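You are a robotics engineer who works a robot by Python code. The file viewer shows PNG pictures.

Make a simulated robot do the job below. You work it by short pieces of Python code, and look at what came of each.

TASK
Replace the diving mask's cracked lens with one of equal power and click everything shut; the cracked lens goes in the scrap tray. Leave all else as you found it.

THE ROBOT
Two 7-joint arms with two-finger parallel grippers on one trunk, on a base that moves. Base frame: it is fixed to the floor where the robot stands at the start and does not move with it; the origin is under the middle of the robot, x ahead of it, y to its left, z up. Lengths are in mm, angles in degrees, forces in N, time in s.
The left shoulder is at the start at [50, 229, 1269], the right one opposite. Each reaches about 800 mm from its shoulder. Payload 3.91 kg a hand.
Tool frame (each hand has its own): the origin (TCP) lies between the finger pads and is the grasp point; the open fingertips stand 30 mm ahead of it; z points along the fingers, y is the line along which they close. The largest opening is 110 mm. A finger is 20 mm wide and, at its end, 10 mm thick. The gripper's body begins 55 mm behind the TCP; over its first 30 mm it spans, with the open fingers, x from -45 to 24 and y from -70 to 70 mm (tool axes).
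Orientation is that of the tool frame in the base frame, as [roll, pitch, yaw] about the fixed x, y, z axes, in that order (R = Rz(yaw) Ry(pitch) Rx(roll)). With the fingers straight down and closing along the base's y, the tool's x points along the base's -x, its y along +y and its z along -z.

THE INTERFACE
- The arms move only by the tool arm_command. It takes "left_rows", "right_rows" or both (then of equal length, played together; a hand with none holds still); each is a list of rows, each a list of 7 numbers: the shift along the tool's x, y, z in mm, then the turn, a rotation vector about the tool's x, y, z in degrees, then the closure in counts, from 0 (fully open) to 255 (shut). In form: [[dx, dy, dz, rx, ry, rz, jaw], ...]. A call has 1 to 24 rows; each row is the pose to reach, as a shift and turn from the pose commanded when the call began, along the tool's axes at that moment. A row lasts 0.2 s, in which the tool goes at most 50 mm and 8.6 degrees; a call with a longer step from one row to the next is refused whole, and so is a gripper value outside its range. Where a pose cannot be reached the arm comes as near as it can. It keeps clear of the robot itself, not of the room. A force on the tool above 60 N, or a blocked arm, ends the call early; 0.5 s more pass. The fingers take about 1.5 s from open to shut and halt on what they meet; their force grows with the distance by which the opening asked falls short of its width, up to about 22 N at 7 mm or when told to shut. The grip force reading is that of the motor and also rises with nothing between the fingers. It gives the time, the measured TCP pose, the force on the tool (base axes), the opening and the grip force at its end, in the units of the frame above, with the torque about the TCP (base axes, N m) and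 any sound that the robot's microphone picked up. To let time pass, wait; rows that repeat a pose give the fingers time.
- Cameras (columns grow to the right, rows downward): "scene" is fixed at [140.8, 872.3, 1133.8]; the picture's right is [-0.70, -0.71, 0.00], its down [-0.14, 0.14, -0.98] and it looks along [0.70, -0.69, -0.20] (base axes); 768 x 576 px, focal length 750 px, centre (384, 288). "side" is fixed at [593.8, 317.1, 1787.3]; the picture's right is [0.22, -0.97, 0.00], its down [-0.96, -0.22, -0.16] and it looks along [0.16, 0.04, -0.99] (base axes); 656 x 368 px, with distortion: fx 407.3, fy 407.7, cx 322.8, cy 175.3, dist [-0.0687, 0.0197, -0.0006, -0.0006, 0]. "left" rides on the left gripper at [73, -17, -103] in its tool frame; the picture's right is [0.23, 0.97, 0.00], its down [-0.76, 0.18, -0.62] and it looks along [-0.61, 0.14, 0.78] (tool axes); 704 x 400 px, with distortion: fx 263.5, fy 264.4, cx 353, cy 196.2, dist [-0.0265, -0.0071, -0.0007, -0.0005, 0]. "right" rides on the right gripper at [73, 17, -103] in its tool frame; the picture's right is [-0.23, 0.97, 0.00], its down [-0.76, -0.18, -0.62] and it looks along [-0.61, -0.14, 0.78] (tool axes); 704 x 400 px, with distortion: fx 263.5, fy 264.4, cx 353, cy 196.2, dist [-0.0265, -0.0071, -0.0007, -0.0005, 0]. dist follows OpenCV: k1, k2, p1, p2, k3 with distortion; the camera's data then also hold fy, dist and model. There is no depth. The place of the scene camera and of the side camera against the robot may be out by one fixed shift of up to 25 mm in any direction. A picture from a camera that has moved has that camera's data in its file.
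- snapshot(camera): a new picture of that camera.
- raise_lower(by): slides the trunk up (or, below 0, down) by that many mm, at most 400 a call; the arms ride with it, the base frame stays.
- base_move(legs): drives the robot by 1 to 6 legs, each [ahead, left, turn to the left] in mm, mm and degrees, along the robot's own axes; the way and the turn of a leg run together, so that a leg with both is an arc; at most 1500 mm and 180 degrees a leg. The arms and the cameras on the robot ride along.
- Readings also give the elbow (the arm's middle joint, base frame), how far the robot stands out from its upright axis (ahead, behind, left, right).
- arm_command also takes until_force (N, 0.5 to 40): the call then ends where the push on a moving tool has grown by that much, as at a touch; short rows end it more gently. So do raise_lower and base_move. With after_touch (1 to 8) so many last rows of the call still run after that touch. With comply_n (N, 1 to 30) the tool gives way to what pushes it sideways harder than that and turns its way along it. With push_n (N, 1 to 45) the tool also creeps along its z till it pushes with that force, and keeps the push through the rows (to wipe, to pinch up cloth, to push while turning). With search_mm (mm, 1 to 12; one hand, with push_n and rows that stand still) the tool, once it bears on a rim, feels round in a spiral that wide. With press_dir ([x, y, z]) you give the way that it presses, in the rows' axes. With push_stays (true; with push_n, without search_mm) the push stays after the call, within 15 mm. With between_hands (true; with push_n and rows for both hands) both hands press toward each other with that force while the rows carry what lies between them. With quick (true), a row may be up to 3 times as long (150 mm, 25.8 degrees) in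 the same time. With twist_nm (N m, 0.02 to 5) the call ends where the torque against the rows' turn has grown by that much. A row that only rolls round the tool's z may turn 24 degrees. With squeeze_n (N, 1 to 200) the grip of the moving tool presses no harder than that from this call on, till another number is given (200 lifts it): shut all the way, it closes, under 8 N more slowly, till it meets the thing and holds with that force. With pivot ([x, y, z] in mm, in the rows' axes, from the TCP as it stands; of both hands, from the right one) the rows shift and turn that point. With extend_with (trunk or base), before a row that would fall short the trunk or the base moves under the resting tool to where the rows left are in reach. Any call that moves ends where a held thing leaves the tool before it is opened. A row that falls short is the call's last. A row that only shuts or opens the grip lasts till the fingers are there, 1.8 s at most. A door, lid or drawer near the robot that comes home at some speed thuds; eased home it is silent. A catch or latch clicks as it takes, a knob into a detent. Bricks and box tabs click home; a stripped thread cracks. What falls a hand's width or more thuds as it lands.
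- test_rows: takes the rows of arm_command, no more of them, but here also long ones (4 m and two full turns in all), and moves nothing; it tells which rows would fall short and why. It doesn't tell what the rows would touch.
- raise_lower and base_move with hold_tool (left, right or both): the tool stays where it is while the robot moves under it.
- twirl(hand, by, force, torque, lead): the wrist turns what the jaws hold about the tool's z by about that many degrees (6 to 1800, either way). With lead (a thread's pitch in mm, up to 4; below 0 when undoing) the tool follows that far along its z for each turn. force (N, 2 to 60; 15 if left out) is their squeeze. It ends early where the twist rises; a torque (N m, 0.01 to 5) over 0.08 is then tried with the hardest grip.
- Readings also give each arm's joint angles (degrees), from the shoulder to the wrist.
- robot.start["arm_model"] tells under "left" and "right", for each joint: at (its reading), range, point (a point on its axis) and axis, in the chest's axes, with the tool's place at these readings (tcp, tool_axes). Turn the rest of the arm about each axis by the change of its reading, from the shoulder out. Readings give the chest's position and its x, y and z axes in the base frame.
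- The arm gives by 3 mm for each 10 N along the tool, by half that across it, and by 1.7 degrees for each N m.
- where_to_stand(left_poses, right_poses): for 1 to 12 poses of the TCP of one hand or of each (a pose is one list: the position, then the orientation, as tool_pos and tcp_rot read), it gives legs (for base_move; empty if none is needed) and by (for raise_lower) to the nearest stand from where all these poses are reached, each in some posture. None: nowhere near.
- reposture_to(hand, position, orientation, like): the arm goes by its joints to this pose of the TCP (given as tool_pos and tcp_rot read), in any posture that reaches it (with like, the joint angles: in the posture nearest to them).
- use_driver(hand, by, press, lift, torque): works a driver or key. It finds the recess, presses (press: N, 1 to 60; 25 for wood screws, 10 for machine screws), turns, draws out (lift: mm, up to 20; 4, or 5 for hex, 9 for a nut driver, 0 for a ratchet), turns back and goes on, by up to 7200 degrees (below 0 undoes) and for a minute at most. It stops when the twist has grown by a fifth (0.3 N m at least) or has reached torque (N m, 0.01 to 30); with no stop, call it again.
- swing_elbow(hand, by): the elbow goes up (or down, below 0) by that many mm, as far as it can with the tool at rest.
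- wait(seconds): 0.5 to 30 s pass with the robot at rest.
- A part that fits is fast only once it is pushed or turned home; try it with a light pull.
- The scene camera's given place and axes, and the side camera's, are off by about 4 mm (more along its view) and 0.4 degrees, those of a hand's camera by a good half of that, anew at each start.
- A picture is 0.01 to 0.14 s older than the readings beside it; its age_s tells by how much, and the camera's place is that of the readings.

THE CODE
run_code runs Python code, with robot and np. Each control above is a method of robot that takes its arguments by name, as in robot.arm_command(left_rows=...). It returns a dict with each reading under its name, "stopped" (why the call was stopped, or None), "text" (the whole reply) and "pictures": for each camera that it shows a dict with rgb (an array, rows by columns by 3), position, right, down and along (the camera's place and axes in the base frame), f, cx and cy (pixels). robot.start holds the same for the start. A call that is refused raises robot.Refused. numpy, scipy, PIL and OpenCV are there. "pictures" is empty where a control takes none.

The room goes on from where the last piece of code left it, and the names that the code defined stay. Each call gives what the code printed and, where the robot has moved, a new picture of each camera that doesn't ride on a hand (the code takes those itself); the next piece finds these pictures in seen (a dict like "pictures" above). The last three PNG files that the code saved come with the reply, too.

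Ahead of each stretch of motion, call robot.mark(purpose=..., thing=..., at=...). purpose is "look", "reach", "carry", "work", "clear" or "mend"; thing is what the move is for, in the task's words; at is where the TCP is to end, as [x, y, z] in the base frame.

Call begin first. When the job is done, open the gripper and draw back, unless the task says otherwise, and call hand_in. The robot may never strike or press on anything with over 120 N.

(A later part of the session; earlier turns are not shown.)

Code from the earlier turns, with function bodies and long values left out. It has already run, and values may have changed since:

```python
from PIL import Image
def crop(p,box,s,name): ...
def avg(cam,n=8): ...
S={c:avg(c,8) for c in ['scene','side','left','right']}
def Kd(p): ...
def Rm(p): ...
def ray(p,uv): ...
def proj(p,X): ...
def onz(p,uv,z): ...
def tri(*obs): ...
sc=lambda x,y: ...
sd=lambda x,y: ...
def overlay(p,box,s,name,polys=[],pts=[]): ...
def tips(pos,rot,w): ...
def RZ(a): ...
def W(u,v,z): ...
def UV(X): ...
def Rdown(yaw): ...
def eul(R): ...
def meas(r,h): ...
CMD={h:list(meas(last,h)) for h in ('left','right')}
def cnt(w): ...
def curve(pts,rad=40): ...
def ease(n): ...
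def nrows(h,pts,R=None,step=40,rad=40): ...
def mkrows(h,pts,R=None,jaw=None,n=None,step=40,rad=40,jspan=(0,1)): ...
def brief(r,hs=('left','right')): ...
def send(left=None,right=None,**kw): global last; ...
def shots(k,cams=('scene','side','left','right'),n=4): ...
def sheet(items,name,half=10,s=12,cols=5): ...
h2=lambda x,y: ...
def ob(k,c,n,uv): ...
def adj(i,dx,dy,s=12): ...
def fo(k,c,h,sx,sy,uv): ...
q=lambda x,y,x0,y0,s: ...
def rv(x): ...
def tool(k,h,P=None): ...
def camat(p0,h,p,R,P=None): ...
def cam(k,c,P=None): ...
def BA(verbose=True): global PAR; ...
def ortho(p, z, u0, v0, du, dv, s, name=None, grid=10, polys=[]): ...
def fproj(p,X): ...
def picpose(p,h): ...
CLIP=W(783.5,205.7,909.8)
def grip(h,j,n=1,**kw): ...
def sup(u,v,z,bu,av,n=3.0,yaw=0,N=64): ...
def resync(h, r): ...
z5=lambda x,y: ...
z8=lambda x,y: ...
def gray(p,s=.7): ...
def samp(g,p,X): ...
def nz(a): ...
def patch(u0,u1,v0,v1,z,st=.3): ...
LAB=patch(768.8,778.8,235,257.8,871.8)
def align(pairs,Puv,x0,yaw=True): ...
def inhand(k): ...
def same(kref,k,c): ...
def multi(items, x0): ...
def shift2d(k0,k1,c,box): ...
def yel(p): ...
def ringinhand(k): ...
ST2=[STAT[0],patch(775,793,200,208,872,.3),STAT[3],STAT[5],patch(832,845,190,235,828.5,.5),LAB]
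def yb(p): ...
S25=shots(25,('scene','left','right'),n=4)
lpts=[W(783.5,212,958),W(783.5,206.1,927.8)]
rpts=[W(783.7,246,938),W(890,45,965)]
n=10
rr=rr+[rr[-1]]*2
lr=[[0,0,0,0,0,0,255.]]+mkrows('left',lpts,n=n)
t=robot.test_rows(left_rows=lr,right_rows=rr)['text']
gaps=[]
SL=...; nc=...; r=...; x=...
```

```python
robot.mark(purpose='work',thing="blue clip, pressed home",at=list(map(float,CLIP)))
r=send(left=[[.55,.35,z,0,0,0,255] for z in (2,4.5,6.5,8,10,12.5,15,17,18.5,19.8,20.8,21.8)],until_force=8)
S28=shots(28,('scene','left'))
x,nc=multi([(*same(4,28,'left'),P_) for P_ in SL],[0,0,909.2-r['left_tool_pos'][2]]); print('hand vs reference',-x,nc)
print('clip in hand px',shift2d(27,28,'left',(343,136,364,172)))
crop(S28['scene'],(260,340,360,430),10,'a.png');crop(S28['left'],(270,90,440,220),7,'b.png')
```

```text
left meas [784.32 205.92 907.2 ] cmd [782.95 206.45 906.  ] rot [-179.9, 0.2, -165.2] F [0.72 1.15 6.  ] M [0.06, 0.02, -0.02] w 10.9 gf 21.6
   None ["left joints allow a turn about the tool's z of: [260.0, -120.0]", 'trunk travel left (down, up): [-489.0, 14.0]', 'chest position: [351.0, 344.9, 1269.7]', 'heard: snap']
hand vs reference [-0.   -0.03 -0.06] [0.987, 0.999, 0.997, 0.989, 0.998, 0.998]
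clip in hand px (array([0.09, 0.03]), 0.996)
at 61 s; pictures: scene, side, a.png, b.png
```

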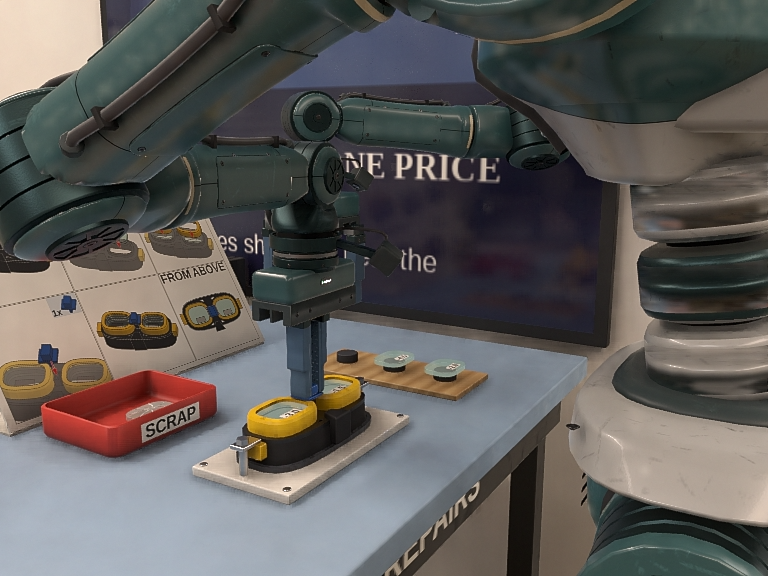

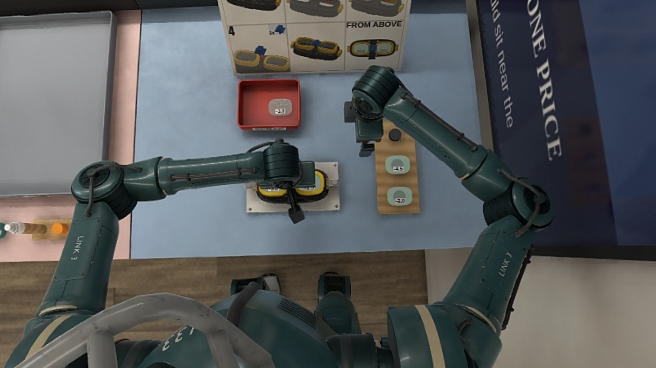

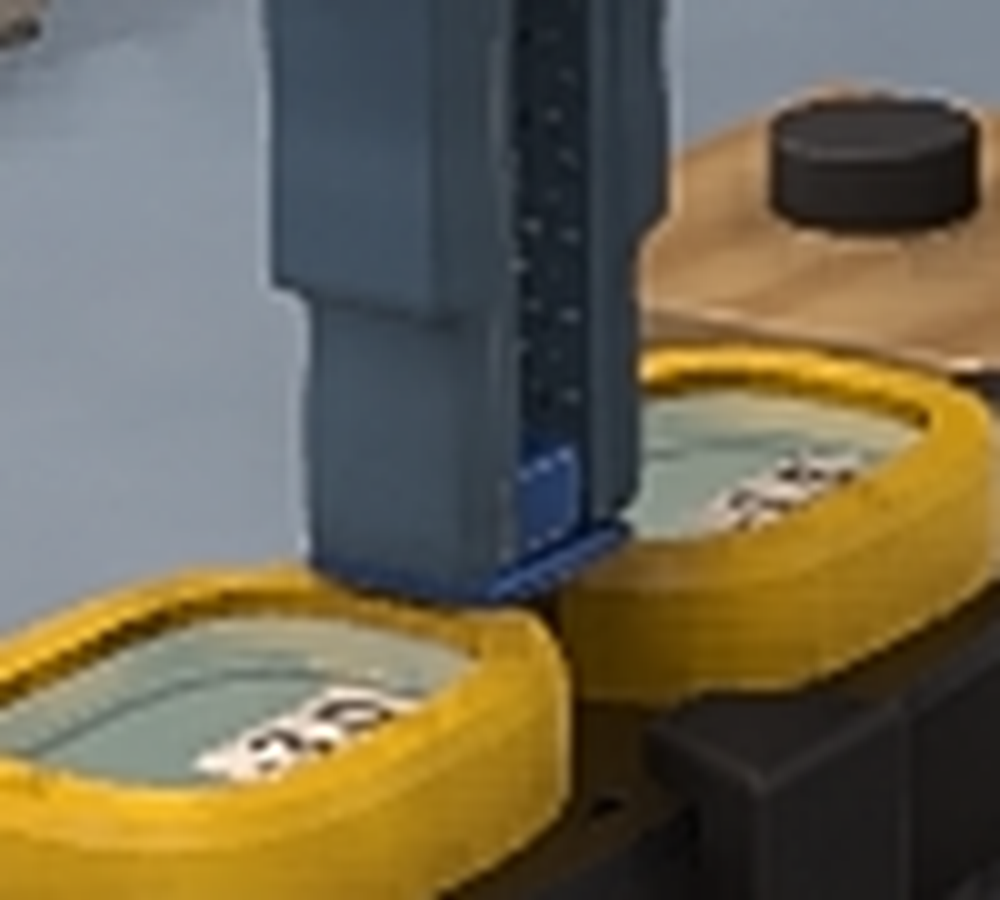

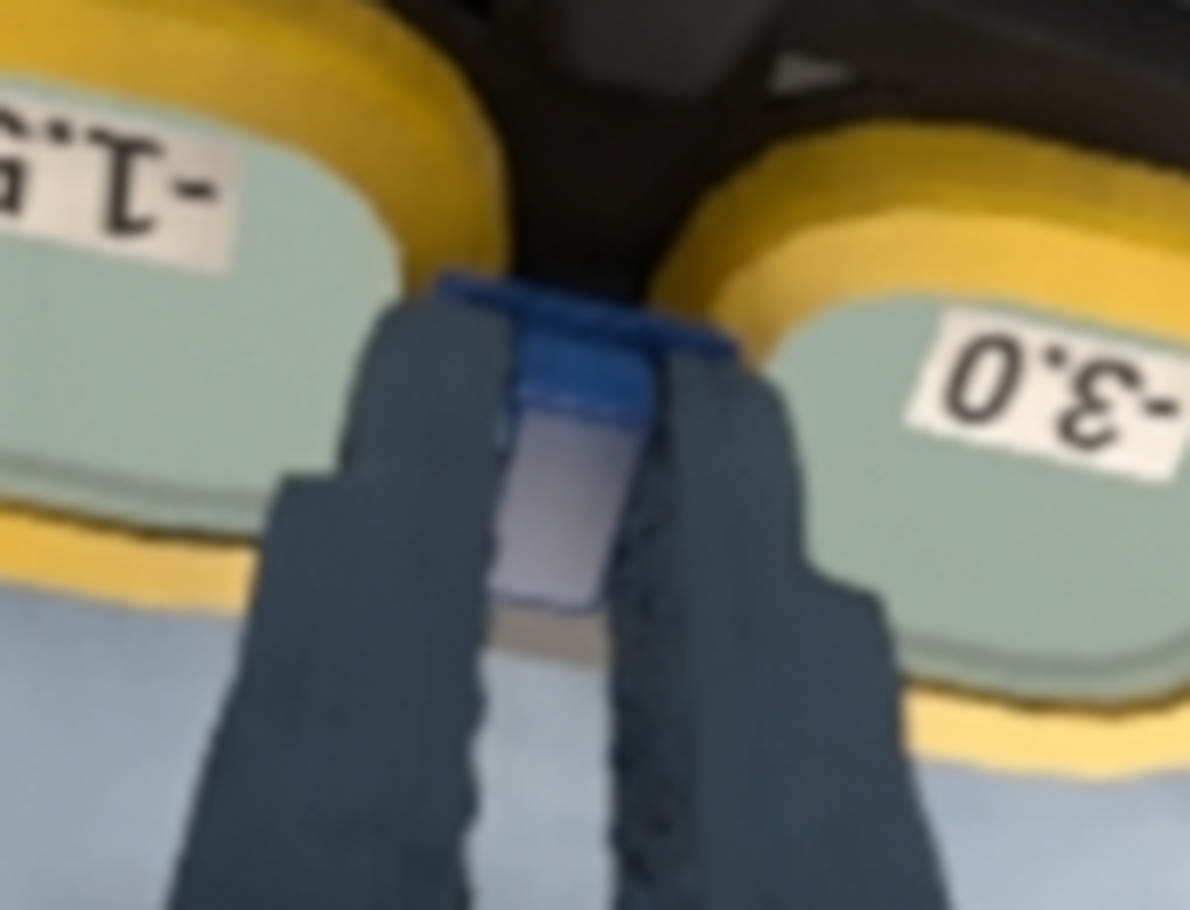

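```python
r=send(left=[[0,0,-z,0,0,0,255] for z in (1.3,2.3,2.9)])
S29=shots(29,('left',))
x,nc=multi([(*same(4,29,'left'),P_) for P_ in SL],[0,0,0]); print('hand vs reference',-x,nc)
if r['left_wrist_force'][2]<-1.2 and abs(x[2])<.3 and 'heard' not in r['text']:
    tg=W(760,400,1000)
    robot.mark(purpose='clear',thing="diving mask",at=list(map(float,tg)))
    r=grip('left',cnt(26))
    r=send(left=mkrows('left',[W(783,206.4,965),tg],jaw=0.,rad=30,jspan=(.2,1)))
    S30=shots(30)
    im=Image.new('RGB',(1280,1080))
    for i,s_ in enumerate((S,S30)): im.paste(Image.fromarray(s_['scene']['rgb']).crop((180,335,500,470)).resize((1280,540),Image.LANCZOS),(0,540*i))
    im.save('a.png'); crop(S30['side'],(220,65,440,230),6,'b.png'); crop(S30['left'],(0,0,704,400),2,'c.png')
```

```text
left meas [784.35 206.02 907.2 ] cmd [782.95 206.45 908.9 ] rot [-179.8, 0.2, -165.2] F [ 3.55 -0.64  0.3 ] M [0.01, -0.06, -0.01] w 10.9 gf 21.8
   None ["left joints allow a turn about the tool's z of: [260.0, -120.0]", 'trunk travel left (down, up): [-489.0, 14.0]', 'chest position: [351.7, 344.8, 1269.5]']
hand vs reference [-0.   -0.04 -0.03] [0.984, 0.998, 0.995, 0.99, 0.998, 0.996]
at 61 s; pictures: scene, side
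```

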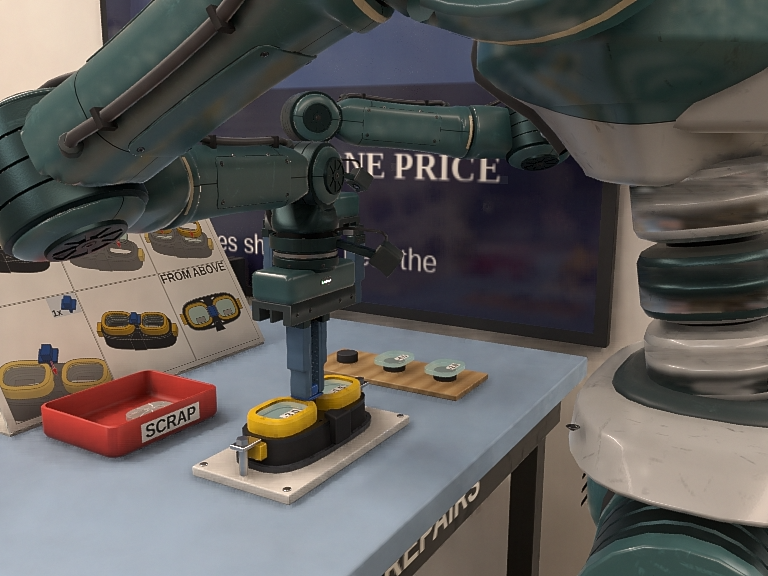

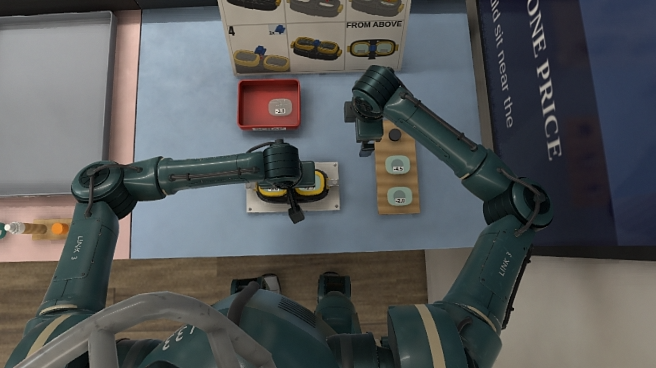

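```python
r=send(left=[[-.2,0,-z,0,0,0,255] for z in (.6,1.1)])
S29=shots(29,('left',))
x,nc=multi([(*same(4,29,'left'),P_) for P_ in SL],[0,0,0]); print('hand vs reference',-x,nc)
def finish():
    global S30
    tg=W(760,400,1000)
    robot.mark(purpose='clear',thing="diving mask",at=list(map(float,tg)))
    r=grip('left',cnt(26))
    r=send(left=mkrows('left',[W(783,206.4,965),tg],jaw=0.,rad=30,jspan=(.2,1)))
    S30=shots(30)
    im=Image.new('RGB',(1280,1080))
    for i,s_ in enumerate((S,S30)): im.paste(Image.fromarray(s_['scene']['rgb']).crop((180,335,500,470)).resize((1280,540),Image.LANCZOS),(0,540*i))
    im.save('a.png'); crop(S30['side'],(220,65,440,230),6,'b.png'); crop(S30['left'],(0,0,704,400),2,'c.png')
if r['left_wrist_force'][2]<-1.2 and abs(x[2])<.3 and 'heard' not in r['text']: finish()
```

```text
left meas [784.35 206.02 907.2 ] cmd [783.15 206.45 910.  ] rot [-179.9, 0.1, -165.2] F [-0.24 -0.14 -1.6 ] M [0.03, 0.0, -0.01] w 10.9 gf 21.8
   None ["left joints allow a turn about the tool's z of: [260.0, -120.0]", 'trunk travel left (down, up): [-489.0, 14.0]', 'chest position: [351.5, 344.7, 1269.6]']
hand vs reference [-0.01 -0.05 -0.02] [0.985, 0.998, 0.996, 0.989, 0.997, 0.994]
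left meas [782.49 205.27 909.2 ] cmd [783.15 206.45 910.  ] rot [-179.9, 0.1, -165.2] F [-0.12 -0.07 -0.3 ] M [0.01, 0.01, 0.04] w 26.3 gf 0.1
   None ["left joints allow a turn about the tool's z of: [260.0, -120.0]", 'trunk travel left (down, up): [-489.0, 14.0]', 'chest position: [351.4, 344.8, 1269.6]']
left meas [ 760.08  401.77 1001.3 ] cmd [ 760.  400. 1000.] rot [-179.8, 0.2, -165.2] F [-0.37 -0.21 -0.1 ] M [-0.03, -0.02, 0.0] w 110.1 gf 0.1
   None ["left joints allow a turn about the tool's z of: [250.0, -100.0]", 'trunk travel left (down, up): [-489.0, 14.0]', 'chest position: [350.9, 345.5, 1268.6]']
at 65 s; pictures: scene, side, a.png, b.png, c.png
```

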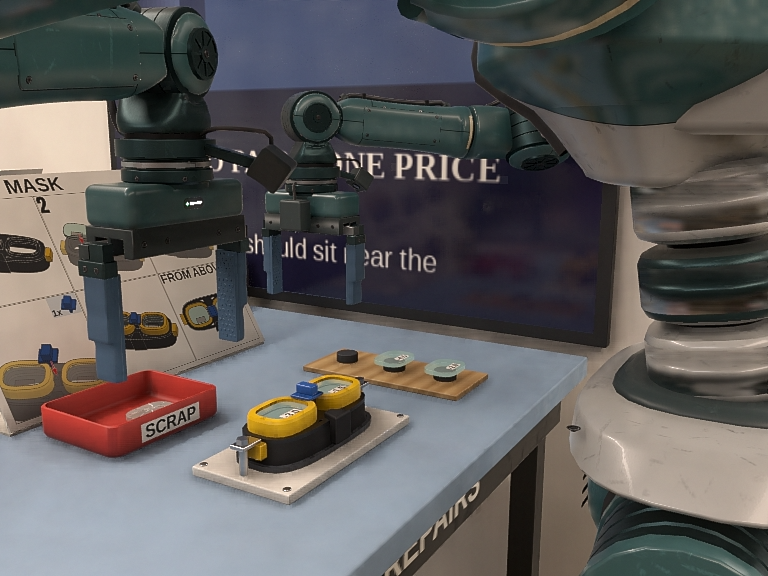

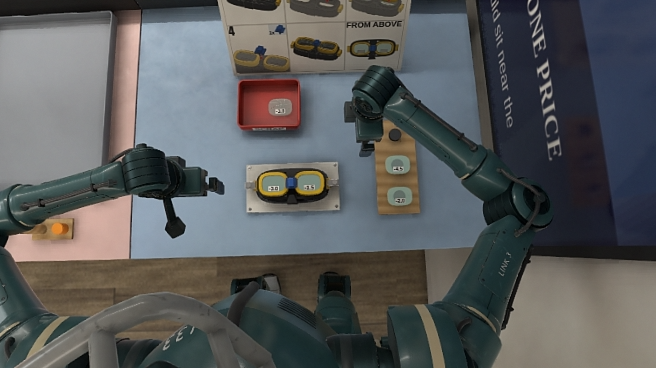

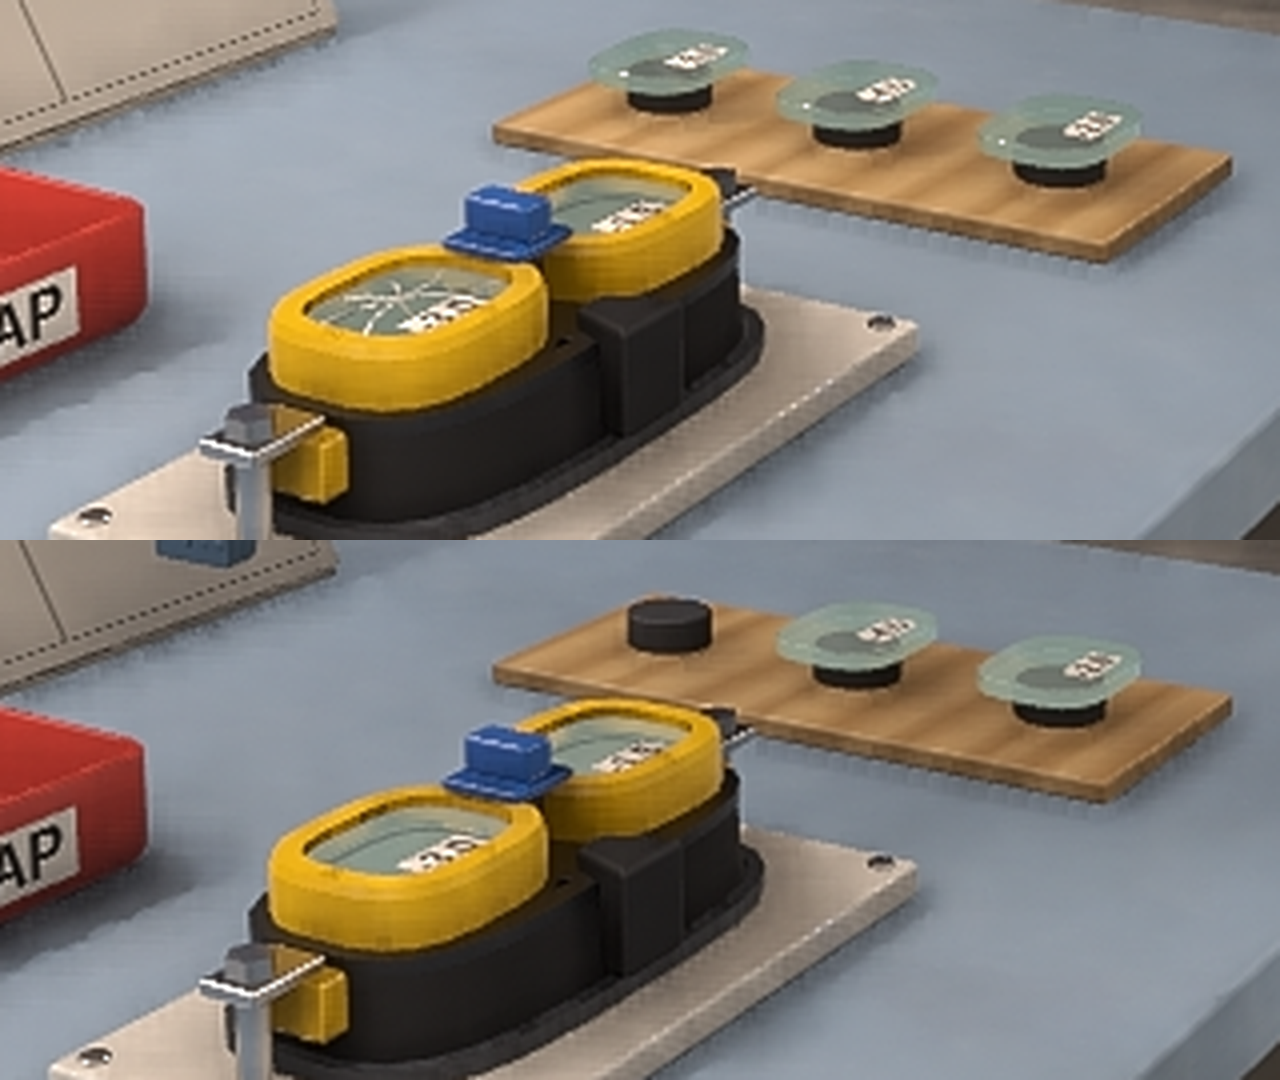

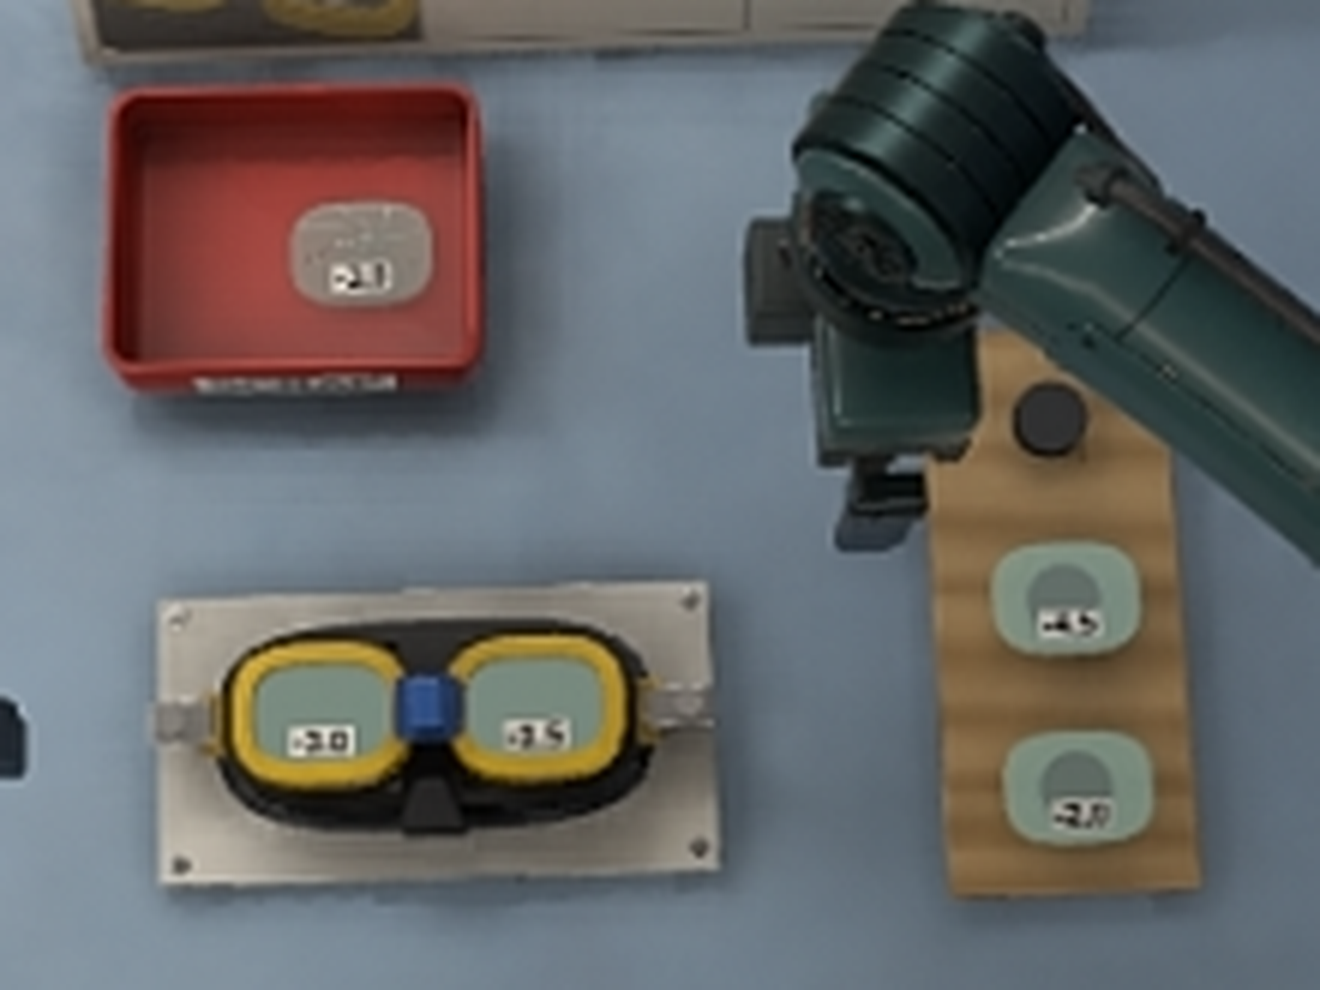

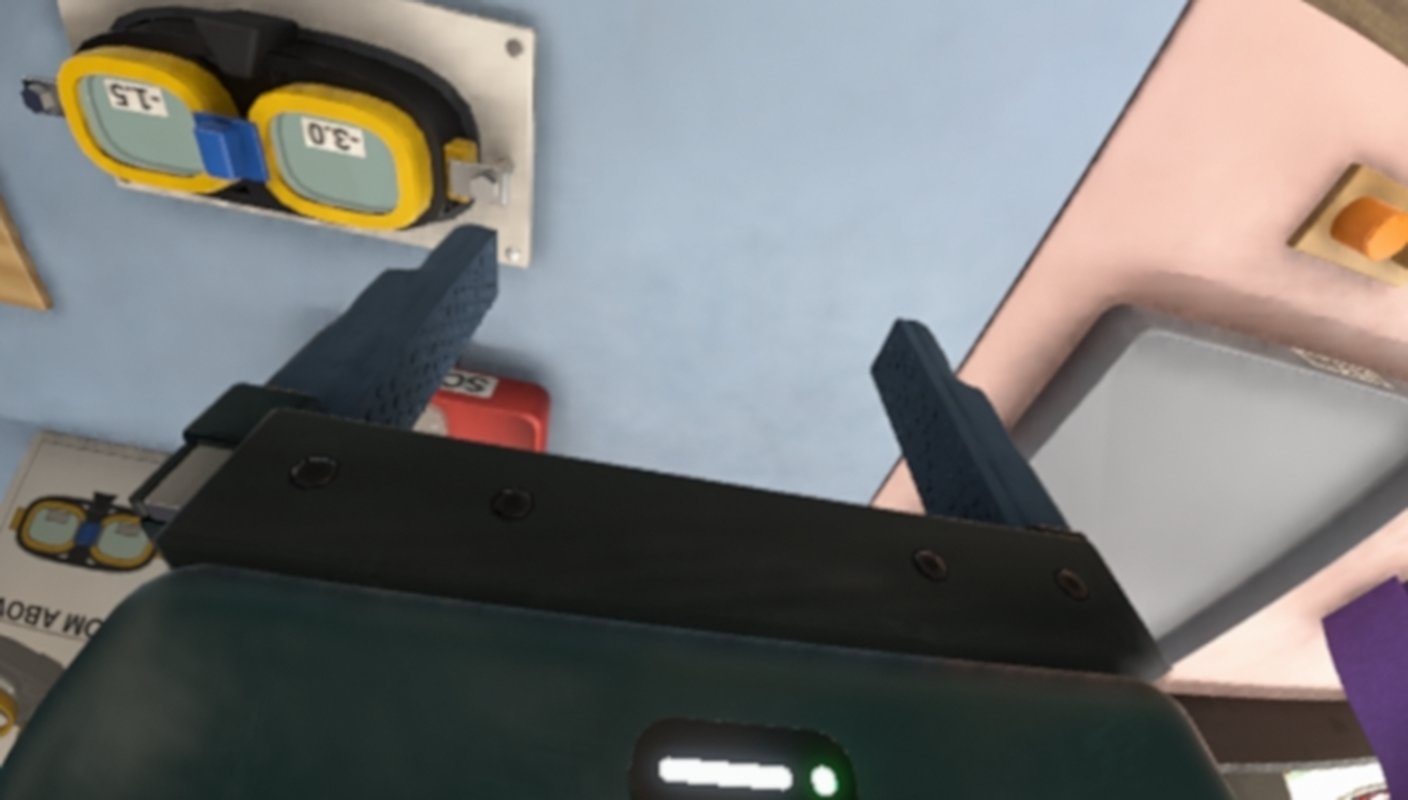

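Request:
hand_in()

```text
Handed in.
```

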